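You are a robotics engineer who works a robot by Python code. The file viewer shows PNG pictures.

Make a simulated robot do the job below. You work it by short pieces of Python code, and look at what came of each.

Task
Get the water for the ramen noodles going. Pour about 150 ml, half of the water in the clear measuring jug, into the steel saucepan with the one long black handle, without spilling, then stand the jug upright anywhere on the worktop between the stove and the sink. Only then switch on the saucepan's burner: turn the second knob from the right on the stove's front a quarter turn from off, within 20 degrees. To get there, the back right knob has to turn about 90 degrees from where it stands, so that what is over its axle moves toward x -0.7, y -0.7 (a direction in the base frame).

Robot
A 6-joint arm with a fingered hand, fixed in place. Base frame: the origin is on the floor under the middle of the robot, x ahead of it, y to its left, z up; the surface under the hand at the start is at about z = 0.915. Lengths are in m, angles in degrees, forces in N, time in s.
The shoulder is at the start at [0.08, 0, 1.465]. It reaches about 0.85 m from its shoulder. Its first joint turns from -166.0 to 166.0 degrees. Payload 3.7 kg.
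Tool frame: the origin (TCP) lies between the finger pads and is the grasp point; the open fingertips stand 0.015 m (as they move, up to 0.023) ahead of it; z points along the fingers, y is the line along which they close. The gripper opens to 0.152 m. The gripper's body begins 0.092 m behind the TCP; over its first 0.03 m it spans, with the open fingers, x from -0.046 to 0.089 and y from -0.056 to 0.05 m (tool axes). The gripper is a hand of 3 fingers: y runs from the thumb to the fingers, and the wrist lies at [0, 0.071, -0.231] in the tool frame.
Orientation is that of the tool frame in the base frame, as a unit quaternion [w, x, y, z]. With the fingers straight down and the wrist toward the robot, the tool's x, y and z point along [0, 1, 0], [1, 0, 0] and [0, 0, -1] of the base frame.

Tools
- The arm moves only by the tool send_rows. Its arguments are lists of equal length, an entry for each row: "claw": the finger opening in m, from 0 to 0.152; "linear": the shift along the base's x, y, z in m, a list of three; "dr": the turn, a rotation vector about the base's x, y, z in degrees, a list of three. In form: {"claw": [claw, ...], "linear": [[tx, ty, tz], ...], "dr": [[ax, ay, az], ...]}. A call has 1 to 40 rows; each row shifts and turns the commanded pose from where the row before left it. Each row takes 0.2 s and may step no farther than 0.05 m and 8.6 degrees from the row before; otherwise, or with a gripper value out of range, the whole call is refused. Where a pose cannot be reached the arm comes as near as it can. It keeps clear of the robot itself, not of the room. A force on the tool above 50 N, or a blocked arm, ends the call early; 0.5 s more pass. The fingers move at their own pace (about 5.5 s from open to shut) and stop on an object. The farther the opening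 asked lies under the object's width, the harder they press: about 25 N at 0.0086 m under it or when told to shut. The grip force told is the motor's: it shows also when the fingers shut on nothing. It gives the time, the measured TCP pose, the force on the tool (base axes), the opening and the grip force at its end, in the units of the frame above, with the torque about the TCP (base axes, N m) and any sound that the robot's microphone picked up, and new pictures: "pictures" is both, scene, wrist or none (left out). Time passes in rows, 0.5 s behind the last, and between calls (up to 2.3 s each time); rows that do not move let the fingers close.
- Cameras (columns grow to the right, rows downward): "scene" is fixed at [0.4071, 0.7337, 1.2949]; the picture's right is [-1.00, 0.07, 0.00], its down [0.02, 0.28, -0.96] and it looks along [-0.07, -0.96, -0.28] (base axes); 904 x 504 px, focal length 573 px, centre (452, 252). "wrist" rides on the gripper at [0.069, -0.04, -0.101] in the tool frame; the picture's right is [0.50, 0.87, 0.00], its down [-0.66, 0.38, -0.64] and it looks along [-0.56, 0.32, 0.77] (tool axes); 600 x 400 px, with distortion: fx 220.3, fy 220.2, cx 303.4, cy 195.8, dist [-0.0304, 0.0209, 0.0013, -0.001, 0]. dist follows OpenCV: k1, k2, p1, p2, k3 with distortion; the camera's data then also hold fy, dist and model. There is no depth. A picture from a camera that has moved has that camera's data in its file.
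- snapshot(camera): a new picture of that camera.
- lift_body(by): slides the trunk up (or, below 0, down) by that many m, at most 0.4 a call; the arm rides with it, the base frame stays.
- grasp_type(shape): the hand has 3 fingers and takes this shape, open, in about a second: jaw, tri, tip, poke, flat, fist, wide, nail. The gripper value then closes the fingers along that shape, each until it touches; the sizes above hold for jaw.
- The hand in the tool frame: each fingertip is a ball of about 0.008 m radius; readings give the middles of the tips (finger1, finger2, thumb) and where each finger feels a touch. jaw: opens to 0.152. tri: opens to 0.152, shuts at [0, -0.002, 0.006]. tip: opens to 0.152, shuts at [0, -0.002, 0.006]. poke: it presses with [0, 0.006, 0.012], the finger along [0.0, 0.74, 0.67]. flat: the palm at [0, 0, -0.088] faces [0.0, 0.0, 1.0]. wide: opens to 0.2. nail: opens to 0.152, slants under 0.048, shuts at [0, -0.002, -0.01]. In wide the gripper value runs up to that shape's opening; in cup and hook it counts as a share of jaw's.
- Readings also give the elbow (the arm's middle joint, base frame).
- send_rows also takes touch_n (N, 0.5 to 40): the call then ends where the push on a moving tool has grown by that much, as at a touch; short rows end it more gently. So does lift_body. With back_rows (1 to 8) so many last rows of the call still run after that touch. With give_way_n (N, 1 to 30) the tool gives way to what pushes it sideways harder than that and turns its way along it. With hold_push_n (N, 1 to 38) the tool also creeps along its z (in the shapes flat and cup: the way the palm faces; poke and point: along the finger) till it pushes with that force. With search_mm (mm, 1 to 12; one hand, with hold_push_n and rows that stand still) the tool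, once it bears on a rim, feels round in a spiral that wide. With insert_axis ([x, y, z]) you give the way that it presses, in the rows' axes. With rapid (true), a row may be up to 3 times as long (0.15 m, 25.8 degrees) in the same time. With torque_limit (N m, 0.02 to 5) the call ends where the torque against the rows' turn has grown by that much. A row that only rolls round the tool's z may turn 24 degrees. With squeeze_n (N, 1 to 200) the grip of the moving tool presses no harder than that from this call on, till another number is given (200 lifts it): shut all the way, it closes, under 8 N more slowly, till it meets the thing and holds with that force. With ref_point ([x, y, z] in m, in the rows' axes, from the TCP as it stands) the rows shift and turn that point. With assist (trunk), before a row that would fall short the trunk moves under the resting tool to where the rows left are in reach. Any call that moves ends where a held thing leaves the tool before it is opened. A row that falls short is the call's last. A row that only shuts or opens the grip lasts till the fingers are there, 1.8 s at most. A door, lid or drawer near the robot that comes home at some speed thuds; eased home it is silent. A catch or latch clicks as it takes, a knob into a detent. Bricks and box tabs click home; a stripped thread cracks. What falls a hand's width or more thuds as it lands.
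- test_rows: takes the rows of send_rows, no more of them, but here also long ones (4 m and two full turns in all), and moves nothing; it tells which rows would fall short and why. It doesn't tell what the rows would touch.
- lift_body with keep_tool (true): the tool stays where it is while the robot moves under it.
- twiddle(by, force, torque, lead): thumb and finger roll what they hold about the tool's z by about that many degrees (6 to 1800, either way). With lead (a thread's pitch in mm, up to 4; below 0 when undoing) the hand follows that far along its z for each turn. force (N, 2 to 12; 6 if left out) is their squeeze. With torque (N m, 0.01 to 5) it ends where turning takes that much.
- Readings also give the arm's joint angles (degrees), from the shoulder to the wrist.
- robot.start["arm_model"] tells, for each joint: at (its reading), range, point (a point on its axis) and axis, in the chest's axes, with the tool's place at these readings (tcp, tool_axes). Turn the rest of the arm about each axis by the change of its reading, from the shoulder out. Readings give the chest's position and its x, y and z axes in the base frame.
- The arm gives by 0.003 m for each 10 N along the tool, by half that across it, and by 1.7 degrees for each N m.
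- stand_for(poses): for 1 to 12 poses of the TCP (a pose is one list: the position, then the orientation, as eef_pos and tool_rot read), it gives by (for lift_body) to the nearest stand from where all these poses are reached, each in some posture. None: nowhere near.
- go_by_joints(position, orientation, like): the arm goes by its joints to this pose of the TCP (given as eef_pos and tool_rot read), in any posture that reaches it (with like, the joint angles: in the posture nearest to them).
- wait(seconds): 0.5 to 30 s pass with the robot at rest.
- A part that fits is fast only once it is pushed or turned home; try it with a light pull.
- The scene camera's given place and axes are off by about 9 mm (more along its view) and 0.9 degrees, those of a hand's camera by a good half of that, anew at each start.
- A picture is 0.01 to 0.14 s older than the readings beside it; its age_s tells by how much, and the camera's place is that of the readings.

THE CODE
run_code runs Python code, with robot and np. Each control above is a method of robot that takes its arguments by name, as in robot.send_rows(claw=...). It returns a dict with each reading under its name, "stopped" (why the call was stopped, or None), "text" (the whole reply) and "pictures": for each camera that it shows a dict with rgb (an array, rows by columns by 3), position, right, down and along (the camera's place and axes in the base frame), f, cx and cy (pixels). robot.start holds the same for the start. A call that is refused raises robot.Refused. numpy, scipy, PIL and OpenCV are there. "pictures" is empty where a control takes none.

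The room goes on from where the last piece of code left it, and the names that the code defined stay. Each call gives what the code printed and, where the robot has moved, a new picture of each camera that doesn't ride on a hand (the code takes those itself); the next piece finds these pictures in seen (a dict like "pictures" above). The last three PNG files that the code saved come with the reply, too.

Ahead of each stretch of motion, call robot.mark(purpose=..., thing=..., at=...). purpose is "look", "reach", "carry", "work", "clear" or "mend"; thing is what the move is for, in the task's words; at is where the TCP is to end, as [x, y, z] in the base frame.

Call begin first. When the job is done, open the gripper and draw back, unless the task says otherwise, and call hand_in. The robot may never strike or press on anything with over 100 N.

Request:
begin()

```text
The code runs in /workdir/runs/start0.
t: 0.0
eef_pos: [0.1792, -0.5571, 1.1721]
tool_rot: [0.0, 0.707, 0.707, 0.001]
wrist_force: [0.4, -0.3, 0.0]
torque: [-0.01, 0.01, -0.02]
width: 0.1517
grasp_force: 0.1
shape: jaw
fingertips: [[0.0731, 0.0421, 0.006], [-0.0729, 0.0423, 0.006], [-0.0005, -0.0838, 0.0068]]
joint angles: [73.1, 64.8, 0.0, 44.1, -42.8, -115.2, -89.8]
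elbow: [0.1762, -0.3083, 1.3523]
trunk travel left (down, up): [-0.826, 0.014]
chest position: [0.001, 0.0006, 1.4653]
chest axes: [[1.0, 0.0, 0.0], [0.0, 1.0, 0.0002], [0.0, -0.0002, 1.0]]
at 0 s; pictures: scene
```

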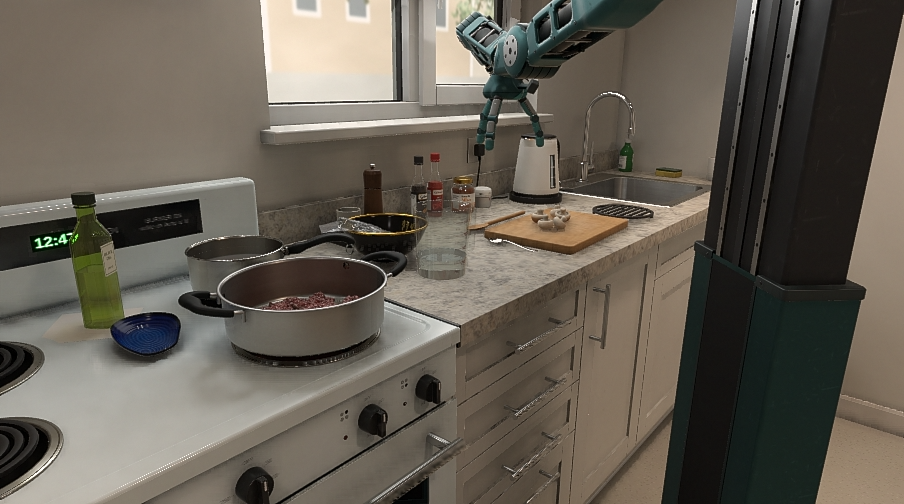

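```python
from PIL import Image
import json
s=robot.start
for k,v in s.items():
    if k!='pictures': print(k,':',v)
print(s['pictures'].keys())
for c,p in s['pictures'].items():
    print(c,{k:v for k,v in p.items() if k!='rgb'})
w=robot.snapshot(camera='wrist')
p=w['pictures']['wrist'];print({k:v for k,v in p.items() if k!='rgb'})
W0=p
Image.fromarray(p['rgb']).resize((1200,800),Image.LANCZOS).save('w0.png')
S0=robot.snapshot(camera='scene')['pictures']['scene']
Image.fromarray(S0['rgb']).crop((160,140,560,380)).resize((1600,960),Image.LANCZOS).save('s0.png')
Image.fromarray(S0['rgb']).crop((200,320,520,504)).resize((1600,920),Image.LANCZOS).save('s0b.png')
```

```text
stopped : None
text : t: 0.0
eef_pos: [0.1792, -0.5571, 1.1721]
tool_rot: [0.0, 0.707, 0.707, 0.001]
wrist_force: [0.4, -0.3, 0.0]
torque: [-0.01, 0.01, -0.02]
width: 0.1517
grasp_force: 0.1
shape: jaw
fingertips: [[0.0731, 0.0421, 0.006], [-0.0729, 0.0423, 0.006], [-0.0005, -0.0838, 0.0068]]
joint angles: [73.1, 64.8, 0.0, 44.1, -42.8, -115.2, -89.8]
elbow: [0.1762, -0.3083, 1.3523]
trunk travel left (down, up): [-0.826, 0.014]
chest position: [0.001, 0.0006, 1.4653]
chest axes: [[1.0, 0.0, 0.0], [0.0, 1.0, 0.0002], [0.0, -0.0002, 1.0]]
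t : 0.0
eef_pos : [0.1792, -0.5571, 1.1721]
tool_rot : [0.0, 0.707, 0.707, 0.001]
wrist_force : [0.4, -0.3, 0.0]
torque : [-0.01, 0.01, -0.02]
width : 0.1517
grasp_force : 0.1
shape : jaw
fingertips : [[0.0731, 0.0421, 0.006], [-0.0729, 0.0423, 0.006], [-0.0005, -0.0838, 0.0068]]
joint angles : [73.1, 64.8, 0.0, 44.1, -42.8, -115.2, -89.8]
elbow : [0.1762, -0.3083, 1.3523]
trunk travel left (down, up) : [-0.826, 0.014]
chest position : [0.001, 0.0006, 1.4653]
chest axes : [[1.0, 0.0, 0.0], [0.0, 1.0, 0.0002], [0.0, -0.0002, 1.0]]
arm_model : {'at': [73.08, 64.78, 0.0, 44.09, -42.76, -115.17, -89.78], 'range': [[-164.0, 164.0], [-66.0, 124.0], [0.0, 0.0], [2.0, 147.0], [-164.0, 164.0], [-115.0, 55.0], [-172.0, 172.0]], 'point': [[0.08, 0.0003, 0.0983], [0.08, 0.0003, 0.0001], [0.107, -0.0883, -0.0435], [0.1742, -0.3094, -0.1136], [0.2006, -0.3961, -0.1196], [0.2496, -0.5572, -0.062], [0.2046, -0.5572, -0.1157]], 'axis': [[0.0, -0.0002, -1.0], [-0.9567, -0.291, 0.0001], [0.0, 0.0, 0.0], [-0.9567, -0.291, 0.0001], [0.2754, -0.9052, 0.3237], [-0.7664, -0.0034, 0.6424], [-0.6424, 0.0003, -0.7664]], 'slides': [False, False, False, False, False, False, False], 'tcp': [0.179, -0.5572, -0.2926], 'tool_axes': [[0.0006, 1.0, -0.0001], [1.0, -0.0006, 0.0005], [0.0005, -0.0001, -1.0]]}
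dict_keys(['scene', 'wrist'])
scene {'position': array([0.4071, 0.7337, 1.2949]), 'right': array([-0.9972,  0.075 ,  0.    ]), 'down': array([ 0.021 ,  0.2791, -0.96  ]), 'along': array([-0.072 , -0.9573, -0.2798]), 'f': 572.9, 'cx': 452.0, 'cy': 252.0, 'age_s': 0.025}
wrist {'position': array([ 0.1404, -0.4885,  1.2739]), 'right': array([0.867 , 0.4983, 0.002 ]), 'down': array([ 0.3806, -0.6646,  0.6431]), 'along': array([ 0.3217, -0.5568, -0.7658]), 'f': 220.3, 'cx': 303.4, 'cy': 195.8, 'fy': 220.2, 'dist': array([-0.0304,  0.0209,  0.0013, -0.001 ,  0.    ]), 'model': 'radial', 'age_s': 0.05}
{'position': array([ 0.1404, -0.4885,  1.2739]), 'right': array([0.867 , 0.4983, 0.002 ]), 'down': array([ 0.3806, -0.6646,  0.6431]), 'along': array([ 0.3217, -0.5568, -0.7658]), 'f': 220.3, 'cx': 303.4, 'cy': 195.8, 'fy': 220.2, 'dist': array([-0.0304,  0.0209,  0.0013, -0.001 ,  0.    ]), 'model': 'radial', 'age_s': 0.05}
at 0 s; pictures: w0.png, s0.png, s0b.png
```

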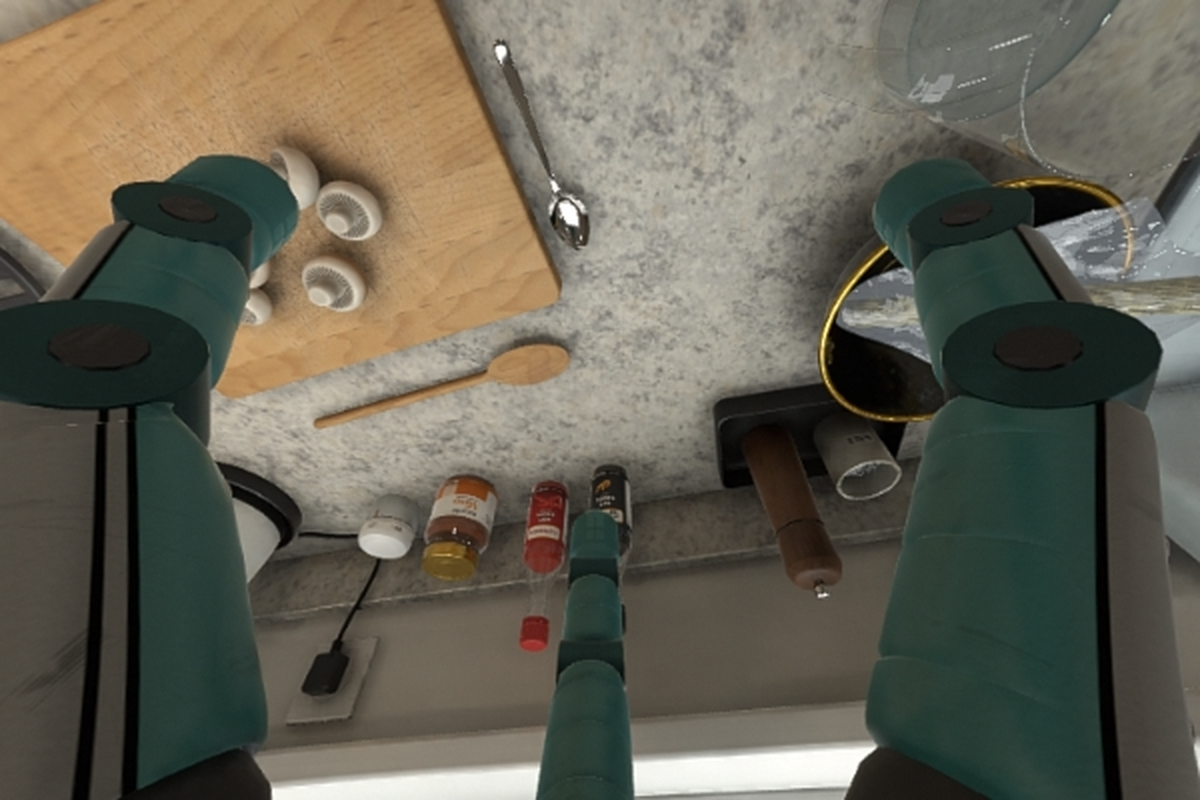

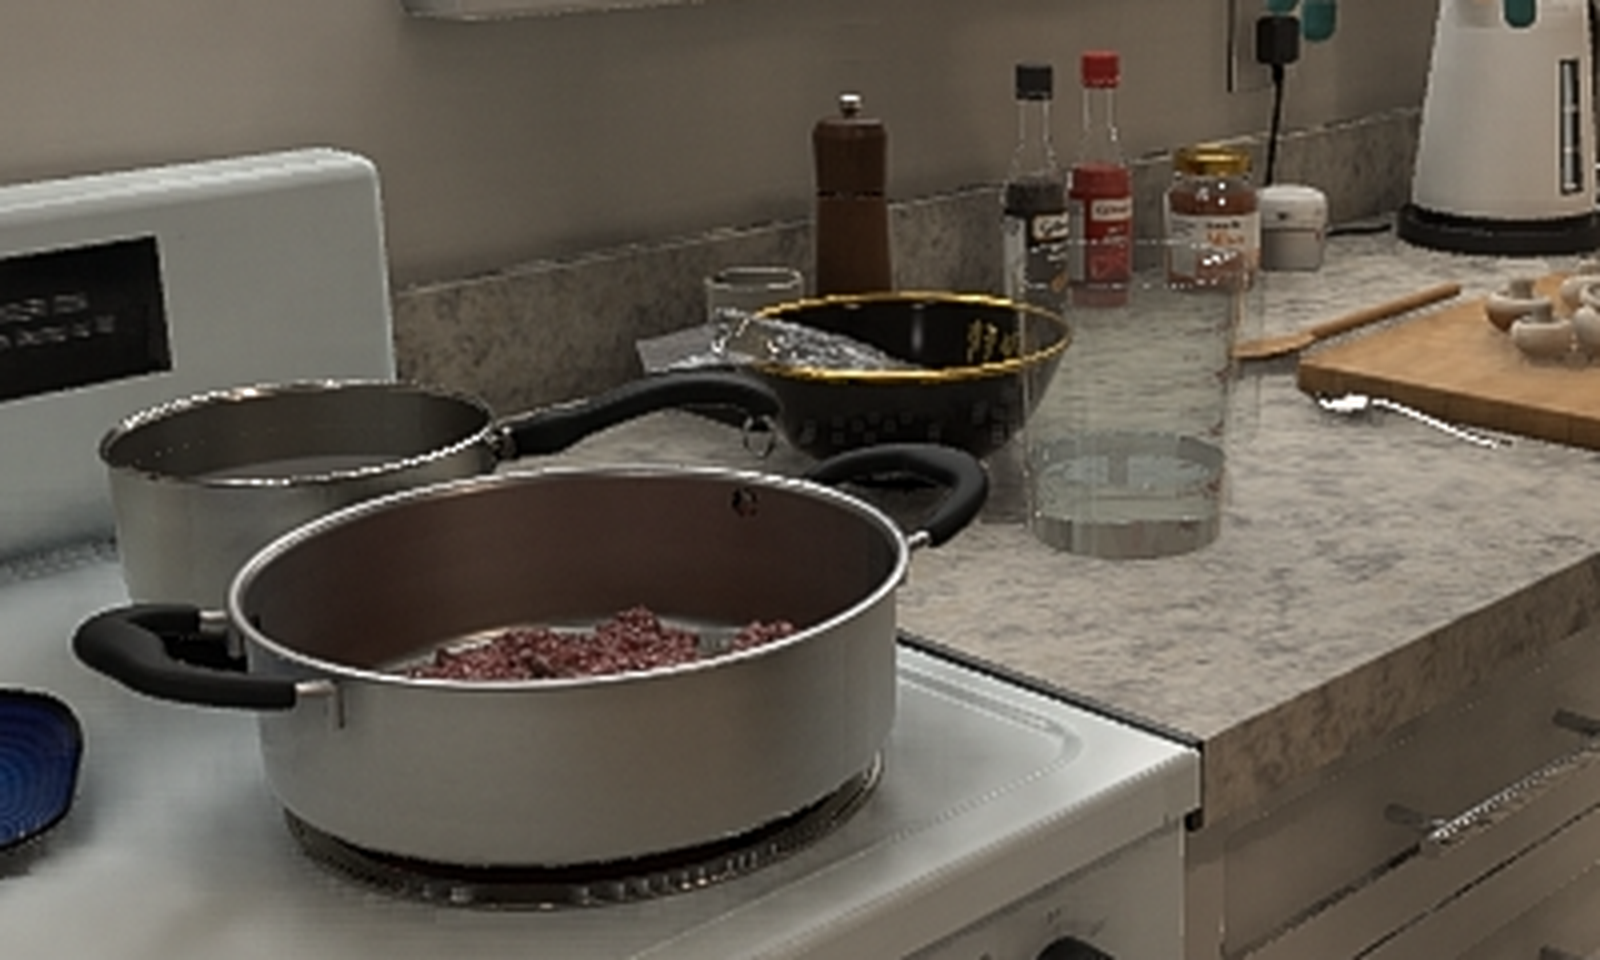

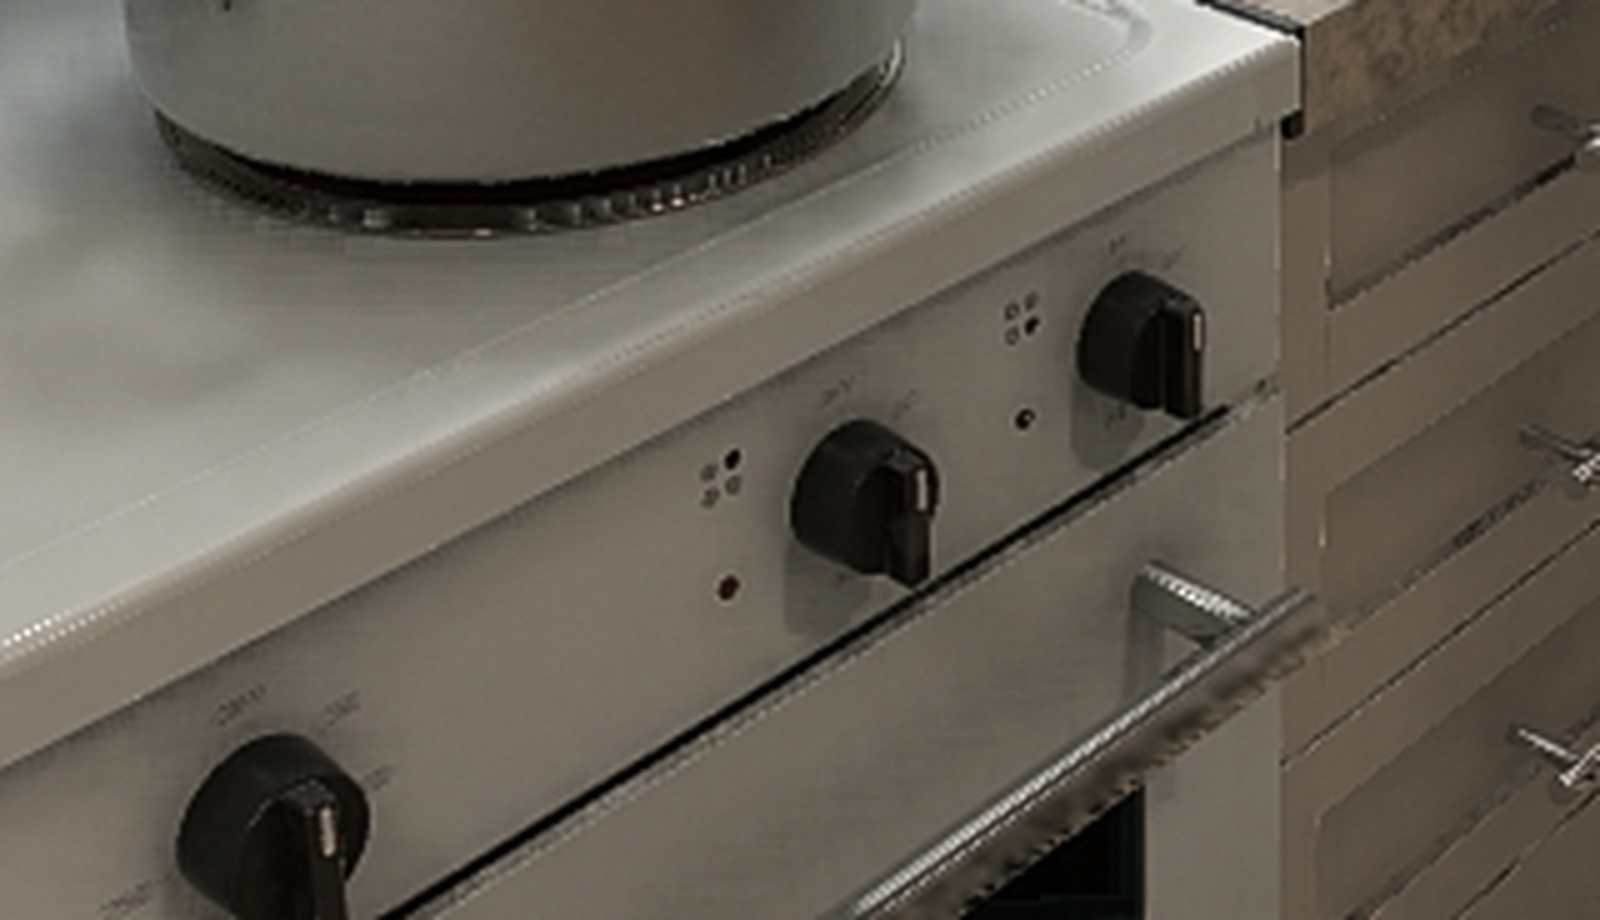

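```python
import cv2
from scipy.spatial.transform import Rotation as Rot
from scipy.optimize import least_squares
np.set_printoptions(precision=4,suppress=True,linewidth=150)
def avg(cam,n=10):
    ps=[robot.snapshot(camera=cam)['pictures'][cam] for _ in range(n)]
    p=dict(ps[-1]); p['rgb']=np.mean([q['rgb'].astype(float) for q in ps],0); return p
def ray(p,u,v):
    if 'dist' in p:
        K=np.array([[p['f'],0,p['cx']],[0,p['fy'],p['cy']],[0,0,1]])
        x,y=cv2.undistortPoints(np.array([[[u,v]]],float),K,np.array(p['dist']))[0,0]
    else: x,y=(u-p['cx'])/p['f'],(v-p['cy'])/p['f']
    d=np.array(p['right'])*x+np.array(p['down'])*y+np.array(p['along']); return d/np.linalg.norm(d)
def onz(p,u,v,z):
    d=ray(p,u,v); o=np.array(p['position']); return o+d*(z-o[2])/d[2]
def proj(p,P):
    P=np.atleast_2d(P)-np.array(p['position'])
    c=np.stack([P@p['right'],P@p['down'],P@p['along']],1)
    if 'dist' in p:
        K=np.array([[p['f'],0,p['cx']],[0,p['fy'],p['cy']],[0,0,1]])
        return cv2.projectPoints(c,np.zeros(3),np.zeros(3),K,np.array(p['dist']))[0][:,0]
    return np.stack([p['cx']+p['f']*c[:,0]/c[:,2],p['cy']+p['f']*c[:,1]/c[:,2]],1)
def tri(obs):
    A=np.zeros((3,3));b=np.zeros(3)
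    for p,u,v in obs:
        d=ray(p,u,v);M=np.eye(3)-np.outer(d,d);A+=M;b+=M@p['position']
    X=np.linalg.solve(A,b)
    return X,[np.linalg.norm(np.cross(X-p['position'],ray(p,u,v))) for p,u,v in obs]
from PIL import ImageDraw
def crop(p,box,sc,name,curves=(),gain=1,off=0,grid=0):
    a=np.clip((p['rgb'].astype(float)-off)*gain,0,255).astype(np.uint8)
    im=Image.fromarray(a).crop(box).resize((int((box[2]-box[0])*sc),int((box[3]-box[1])*sc)),Image.BICUBIC)
    d=ImageDraw.Draw(im)
    if grid:
        for u in range((box[0]//grid+1)*grid,box[2],grid):
            x=(u-box[0])*sc; d.line([x,0,x,8],fill='yellow'); d.text((x+2,8),str(u),fill='yellow')
        for v in range((box[1]//grid+1)*grid,box[3],grid):
            y=(v-box[1])*sc; d.line([0,y,8,y],fill='yellow'); d.text((10,y-4),str(v),fill='yellow')
    for C,col in curves:
        uv=proj(p,C)
        for u,v in uv:
            x=(u-box[0])*sc;y=(v-box[1])*sc
            if abs(x)<1e4 and abs(y)<1e4: d.ellipse([x-1.2,y-1.2,x+1.2,y+1.2],fill=col)
    im.save(name)
S0=avg('scene',16);W0=avg('wrist',16)
crop(S0,(395,185,505,290),10,'a.png',gain=1.7,off=30,grid=10)
crop(W0,(400,0,600,130),7,'b.png',gain=1.7,off=30,grid=10)
for n,uv in dict(jugfront=(442,279),jl=(417,271),jr=(466,271),ce1=(461,325),ce2=(707,207),stove=(459,326),stove2=(160,478),back=(385,298)).items(): print(n,onz(S0,*uv,0.915))
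```

```text
jugfront [ 0.3444 -0.3713  0.915 ]
jl [ 0.3944 -0.4276  0.915 ]
jr [ 0.2905 -0.4198  0.915 ]
ce1 [ 0.3268 -0.136   0.915 ]
ce2 [-0.5548 -1.0243  0.915 ]
stove [ 0.3305 -0.1322  0.915 ]
stove2 [0.6636 0.2229 0.915 ]
back [ 0.4564 -0.2708  0.915 ]
at 0 s; pictures: a.png, b.png
```

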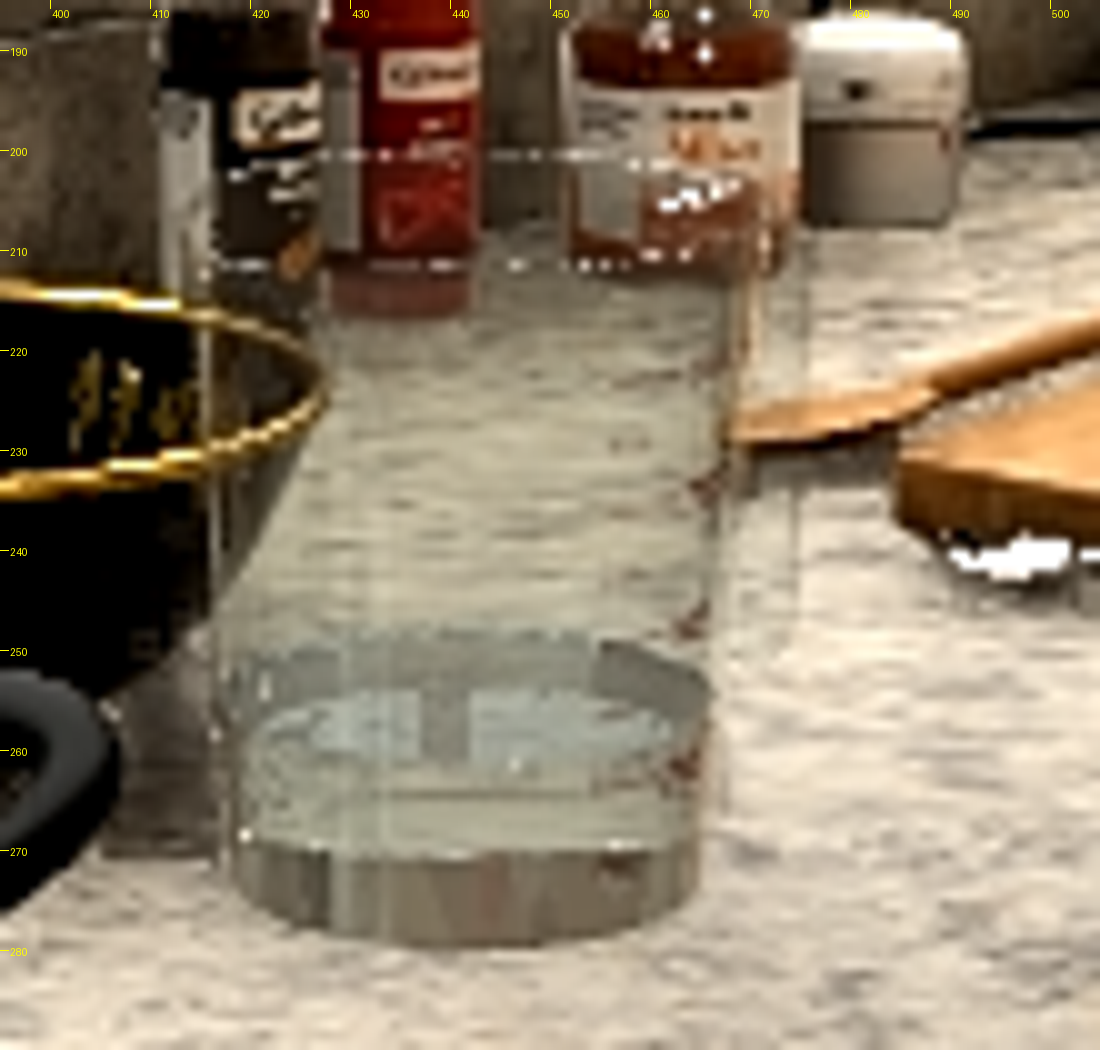

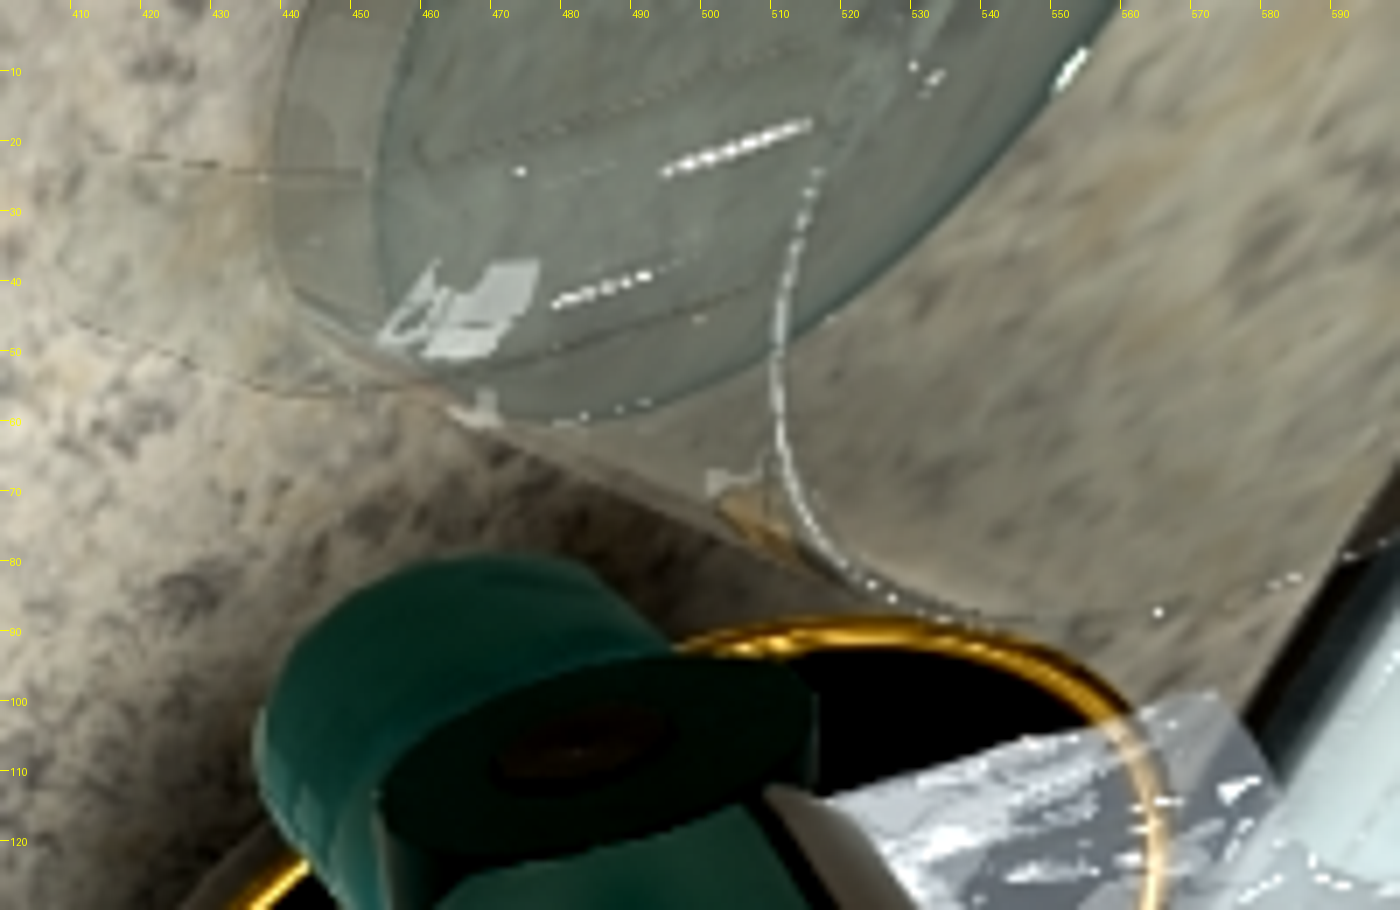

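```python
crop(S0,(340,125,640,275),5.3,'a.png',gain=1.2,grid=10)
crop(W0,(0,0,600,400),2.7,'b.png',gain=1.2,grid=20)
def TR(r): 
    q=r['tool_rot']; return np.array(r['eef_pos']),Rot.from_quat([q[1],q[2],q[3],q[0]]).as_matrix()
P,R=TR(s)
tips=P+np.array(s['fingertips'])@R.T
print(tips,proj(S0,tips))
crop(S0,(440,0,600,170),6,'c.png',curves=[(tips,'red')],gain=1.3,grid=10)
```

```text
[[ 0.2213 -0.484   1.1663]
 [ 0.2215 -0.63    1.1661]
 [ 0.0954 -0.5576  1.1652]] [[496.2946 148.1444]
 [487.0093 141.7164]
 [546.6674 144.7483]]
at 0 s; pictures: a.png, b.png, c.png
```

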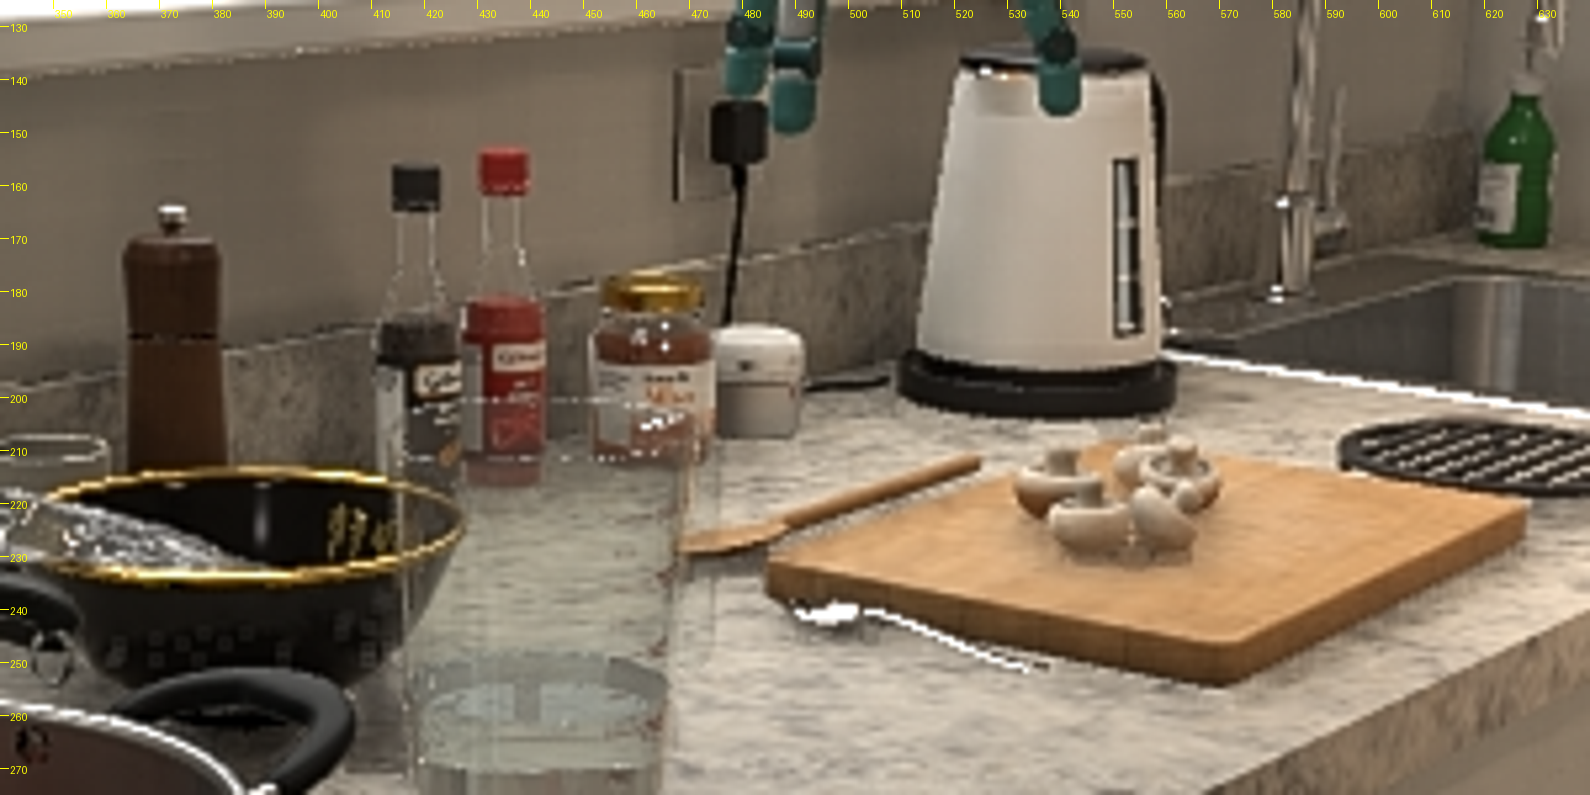

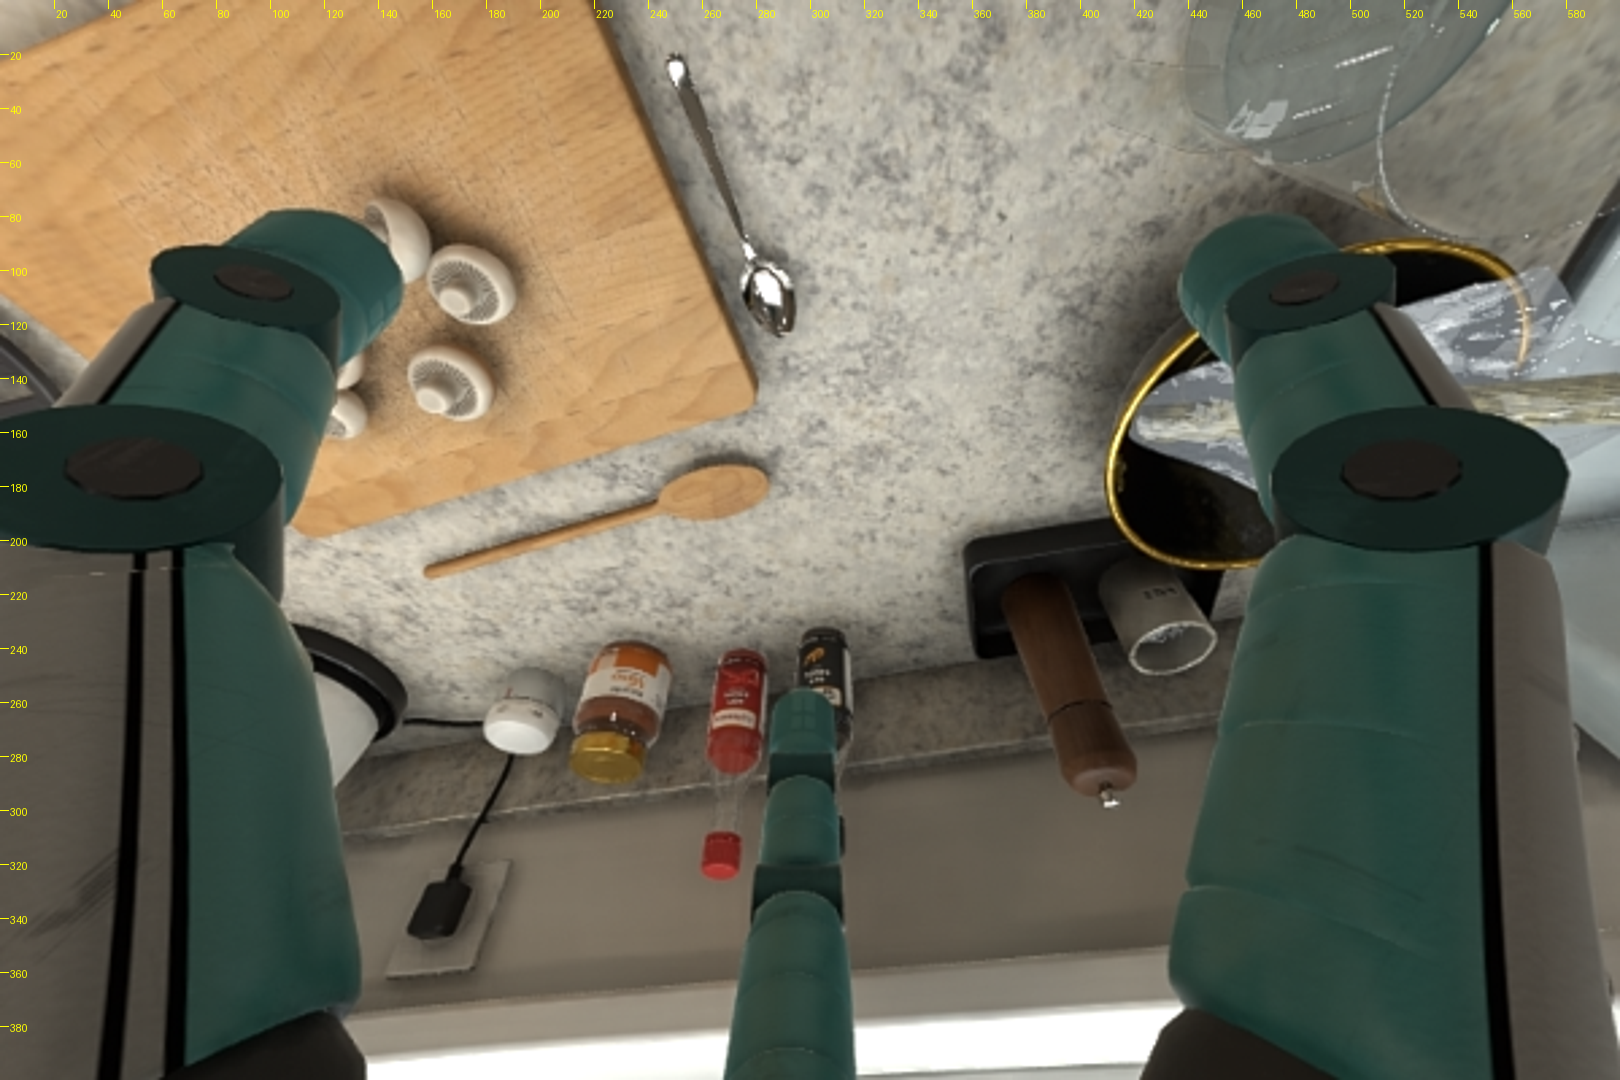

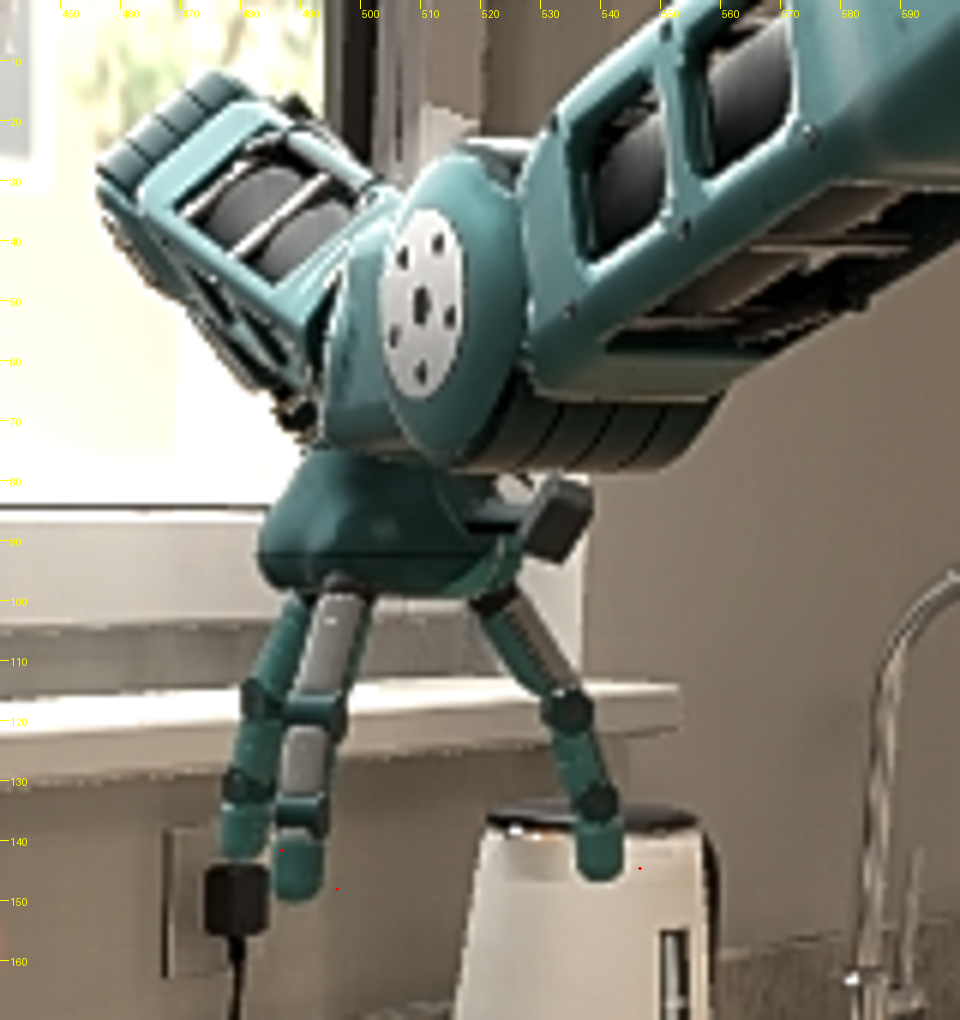

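```python
def adj_scene(p,x):
    q=dict(p);Rm=Rot.from_rotvec(x[3:6]).as_matrix()
    q['position']=np.array(p['position'])+x[:3]
    for k in('right','down','along'):q[k]=Rm@np.array(p[k])
    return q
def adj_wrist(p,x):
    q=dict(p);C=np.stack([p['right'],p['down'],p['along']],1)
    q['position']=np.array(p['position'])+C@x[:3]
    C2=C@Rot.from_rotvec(x[3:6]).as_matrix()
    q['right'],q['down'],q['along']=C2.T
    return q
known=[(tips[0],(489.5,146.3)),(tips[1],(480.4,139.6)),(tips[2],(539.9,143.1))]
feats=[[('s',372.6,165.4),(W0,410.7,296.3)],[('s',435.1,157.3),(W0,267,316.7)],[('s',463.4,179.7),(W0,225.2,280.4)],
[('s',524.5,212.2),(W0,158.1,211.9)],[('s',484.9,231),(W0,278.5,148.9)],[('s',538.1,250.7),(W0,249.6,20.4)]]
zpri={3:(0.921,0.003),5:(0.918,0.003)}
def bundle():
    X0=[tri([(S0 if isinstance(c,str) else c,u,v) for c,u,v in f])[0] for f in feats]
    def res(x):
        S=adj_scene(S0,x[:6]);r=[x[:3]/0.006,x[3:6]/np.radians(.55),x[6:9]/0.003,x[9:12]/np.radians(.3)]
        for P_,uv in known:r.append((proj(S,P_)[0]-uv)/0.5)
        for i,f in enumerate(feats):
            X=x[12+3*i:15+3*i]
            for c,u,v in f:
                r.append((proj(S if isinstance(c,str) else adj_wrist(c,x[6:12]),X)[0]-[u,v])/0.8)
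            if i in zpri:r.append([(X[2]-zpri[i][0])/zpri[i][1]])
        return np.concatenate(r)
    o=least_squares(res,np.r_[np.zeros(12),np.concatenate(X0)],x_scale=0.01)
    print('scene',o.x[:3],np.degrees(o.x[3:6]),'wrist',o.x[6:9],np.degrees(o.x[9:12]));print(np.round(o.fun,1));print(o.x[12:].reshape(-1,3))
    return o.x
cal=bundle()
S=adj_scene(S0,cal[:6]);W=adj_wrist(W0,cal[6:12])
crop(S,(170,215,420,375),6.4,'a.png',gain=1.4,grid=10)
crop(S,(0,160,280,380),5,'b.png',gain=1.2,grid=10)
```

```text
scene [-0.0012  0.003  -0.0016] [ 0.1267  0.2568 -0.5717] wrist [ 0.0039 -0.0005  0.0065] [0.0683 0.251  0.0118]
[-0.2  0.5 -0.3  0.2  0.5 -1.   1.3 -0.2  2.2  0.2  0.8  0.  -0.  -0.1 -0.2  0.6 -0.4  0.  -0.4 -0.8 -0.2 -0.5 -0.3 -0.4 -0.1 -0.3  0.1  0.   0.
  0.   0.5 -0.1  0.3  0.2 -0.1  0.5  0.1  0.2  0.2  0.8  0.2  0.3  0.2  0.4]
[[ 0.4817 -0.7124  1.098 ]
 [ 0.3132 -0.9203  1.0911]
 [ 0.2248 -0.9683  1.0167]
 [ 0.0393 -0.9397  0.9208]
 [ 0.2    -0.6631  0.9344]
 [ 0.0928 -0.5278  0.9193]]
at 0 s; pictures: a.png, b.png
```

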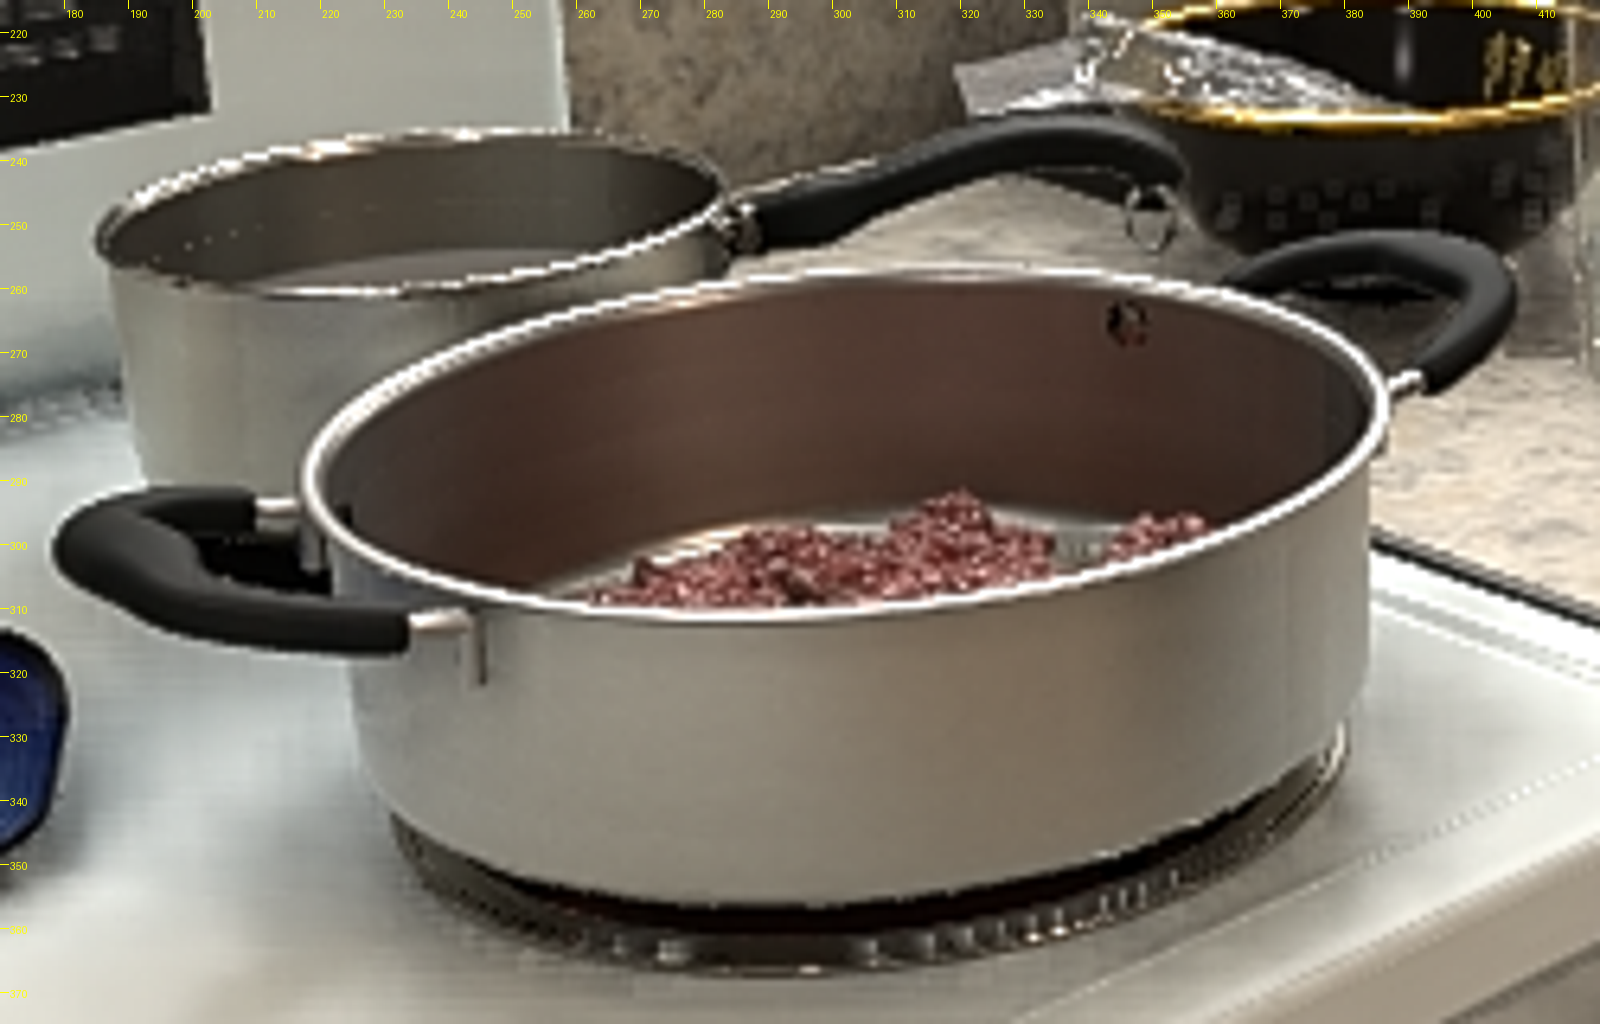

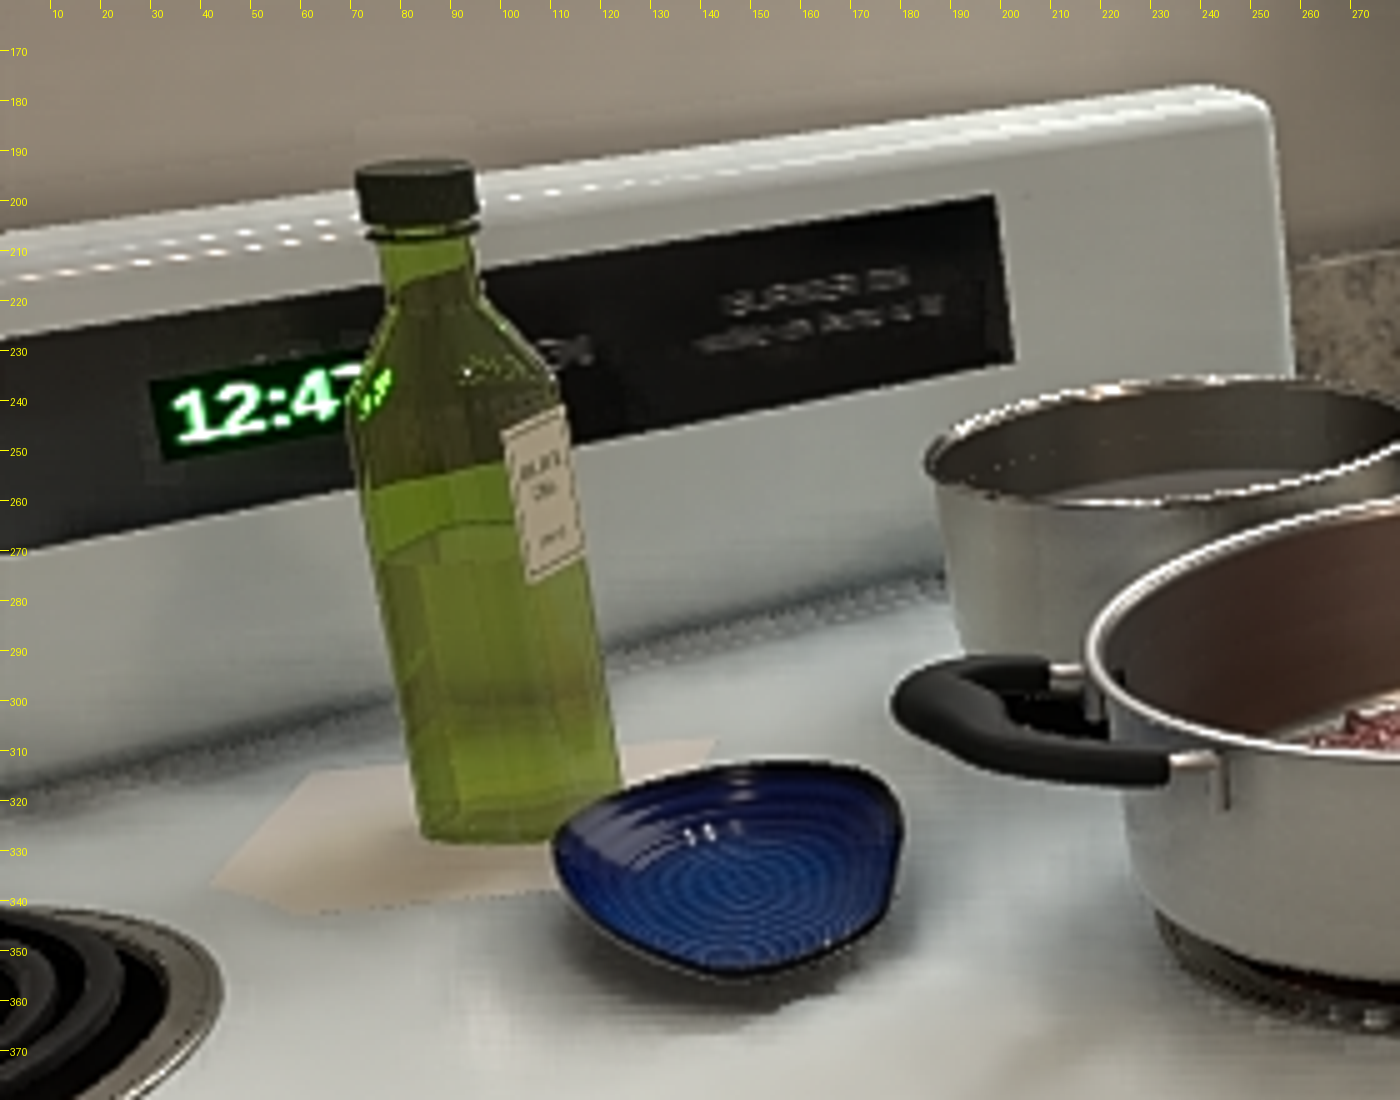

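```python
def circ(c,r,n=180):
    a=np.linspace(0,2*np.pi,n,endpoint=False);return np.array(c)+np.stack([r*np.cos(a),r*np.sin(a),0*a],1)
def cdist(p,C,uvs):
    uv=proj(p,C);a=uv;b=np.roll(uv,-1,0);out=[]
    for q in uvs:
        d=b-a;t=np.clip(((q-a)*d).sum(1)/(d*d).sum(1),0,1);e=q-(a+t[:,None]*d);n=np.linalg.norm(e,axis=1);i=n.argmin()
        out.append(n[i]*np.sign(d[i,0]*e[i,1]-d[i,1]*e[i,0]))
    return np.array(out)
cv_=lambda pts,o,sc:np.array(pts,float)/sc+np.array(o)
jr_s=cv_([(237,175),(325,155),(440,154),(570,156),(660,165),(686,253),(590,265),(515,266),(400,266)],(395,185),10)
jr_w=cv_([(816,175),(795,250),(778,340),(782,440),(815,530),(892,598),(1158,611),(1295,577),(1385,541),(870,80)],(400,0),7)
o=least_squares(lambda x:np.r_[cdist(S,circ(x[:3],x[3]),jr_s),cdist(W,circ(x[:3],x[3]),jr_w[:-1])],[.33,-.42,1.06,.055],x_scale=.01);print('jug rim',o.x,np.round(o.fun,1));jrim=o.x
jw_s=cv_([(300,645),(450,628),(600,642),(690,672),(712,700),(232,700)],(395,185),10)
jw_w=cv_([(420,10),(385,130),(380,250),(410,350),(560,423),(700,385),(850,305),(1000,165),(1115,10)],(400,0),7)
o=least_squares(lambda x:np.r_[cdist(S,circ(x[:3],x[3]),jw_s),cdist(W,circ(x[:3],x[3]),jw_w)],[.33,-.42,.95,.05],x_scale=.01);print('jug water',o.x,np.round(o.fun,1));jwat=o.x
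jb_s=cv_([(235,890),(330,935),(470,948),(600,935),(680,905),(700,875)],(395,185),10)
jb_w=cv_([(305,10),(277,120),(275,230),(295,295)],(400,0),7)
o=least_squares(lambda x:np.r_[cdist(S,circ(x[:3],x[3]),jb_s),cdist(W,circ(x[:3],x[3]),jb_w)],[.33,-.42,.92,.05],x_scale=.01);print('jug bottom',o.x,np.round(o.fun,1));jbot=o.x
sp=cv_([(101,240),(140,197),(220,167),(320,148),(460,135),(600,143),(690,165),(722,195),(680,230),(600,256),(500,278),(380,291),(260,291),(160,279)],(170,215),6.4)
for z in(1.0,1.02,1.04):
    o=least_squares(lambda x:cdist(S,circ([x[0],x[1],z],x[2]),sp),[.7,-.25,.08],x_scale=.01);print('pan',z,o.x,np.abs(o.fun).max())
bp=cv_([(311,480),(360,410),(520,335),(720,288),(940,268),(1200,290),(1340,350),(1381,410),(1320,485),(1130,560),(900,602),(700,610),(500,595),(360,545)],(170,215),6.4)
bb=cv_([(420,830),(560,880),(760,903),(980,885),(1180,830),(1320,745)],(170,215),6.4)
for z in(1.0,1.015,1.03):
    o=least_squares(lambda x:cdist(S,circ([x[0],x[1],z],x[2]),bp),[.55,-.05,.12],x_scale=.01);print('pot',z,o.x,np.abs(o.fun).max())
    c=o.x;o=least_squares(lambda x:cdist(S,circ([c[0],c[1],x[0]],x[1]),bb),[.93,.11],x_scale=.01);print('   bottom',o.x)
nn=np.array([.7071,-.7071,0]);rr=np.array([-.7071,-.7071,0])
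for n,uv in dict(ce1=(461,325),ce2=(640,240.5),ce3=(567,275),stove=(459,326),stove2=(200,448),bottle=(104,323),panel=(188,279),panel2=(0,323)).items():
    X=onz(S,*uv,0.915);print(n,X,'n',X@nn,'r',X@rr)
crop(S,(395,185,505,290),10,'a.png',gain=1.7,off=30,grid=10,curves=[(circ(c[:3],c[3],60),'red') for c in(jrim,jwat,jbot)])
crop(W,(400,0,600,130),7,'b.png',gain=1.7,off=30,grid=10,curves=[(circ(c[:3],c[3],72),'red') for c in(jrim,jwat,jbot)])
```

```text
jug rim [ 0.3308 -0.3751  1.0616  0.059 ] [-0.4  0.1 -0.4 -0.3 -0.1  0.1 -0.1 -0.5 -0.4  0.1 -0.1  0.1  0.   0.1 -0.2 -0.5  0.4  0.4]
jug water [ 0.3305 -0.3751  0.9609  0.0503] [ 0.  -0.1 -0.5 -0.5 -0.3 -1.2  0.2  0.  -0.1  0.4 -0.  -0.8  0.6  0.7  0.1]
jug bottom [ 0.3304 -0.3758  0.9228  0.0482] [ 0.2 -0.  -0.1 -0.1 -0.1 -0.3  0.5  0.  -0.1 -0.2]
pan 1.0 [ 0.7184 -0.316   0.084 ] 0.9406111283627733
pan 1.02 [ 0.6971 -0.2442  0.0783] 0.940611108495142
pan 1.04 [ 0.733  -0.4777  0.3215] 12.681997083122882
pot 1.0 [ 0.5605 -0.1188  0.124 ] 0.8956997991036663
   bottom [0.9299 0.1177]
pot 1.015 [ 0.5526 -0.0751  0.1176] 0.895699767574082
   bottom [0.9485 0.1117]
pot 1.03 [ 0.5447 -0.0313  0.1113] 0.8956997950699241
   bottom [0.9671 0.1057]
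ce1 [ 0.316 -0.124  0.915] n 0.31115890035358457 r -0.13574688830248935
ce2 [-0.189  -0.6176  0.915 ] n 0.30302178546259384 r 0.5703381187287226
ce3 [ 0.0717 -0.3626  0.915 ] n 0.30709474834340006 r 0.20575395666647514
stove [ 0.3197 -0.1203  0.915 ] n 0.3110747700512104 r -0.14099574841177376
stove2 [0.6298 0.1821 0.915 ] n 0.3165701634852296 r -0.5741173360232545
bottle [ 0.8982 -0.1756  0.915 ] n 0.7592759367194254 r -0.5109802892839971
panel [ 0.8398 -0.3923  0.915 ] n 0.8712436815030179 r -0.3163875221737666
panel2 [ 1.0665 -0.1881  0.915 ] n 0.8871203030763433 r -0.6211062525190243
at 0 s; pictures: a.png, b.png
```

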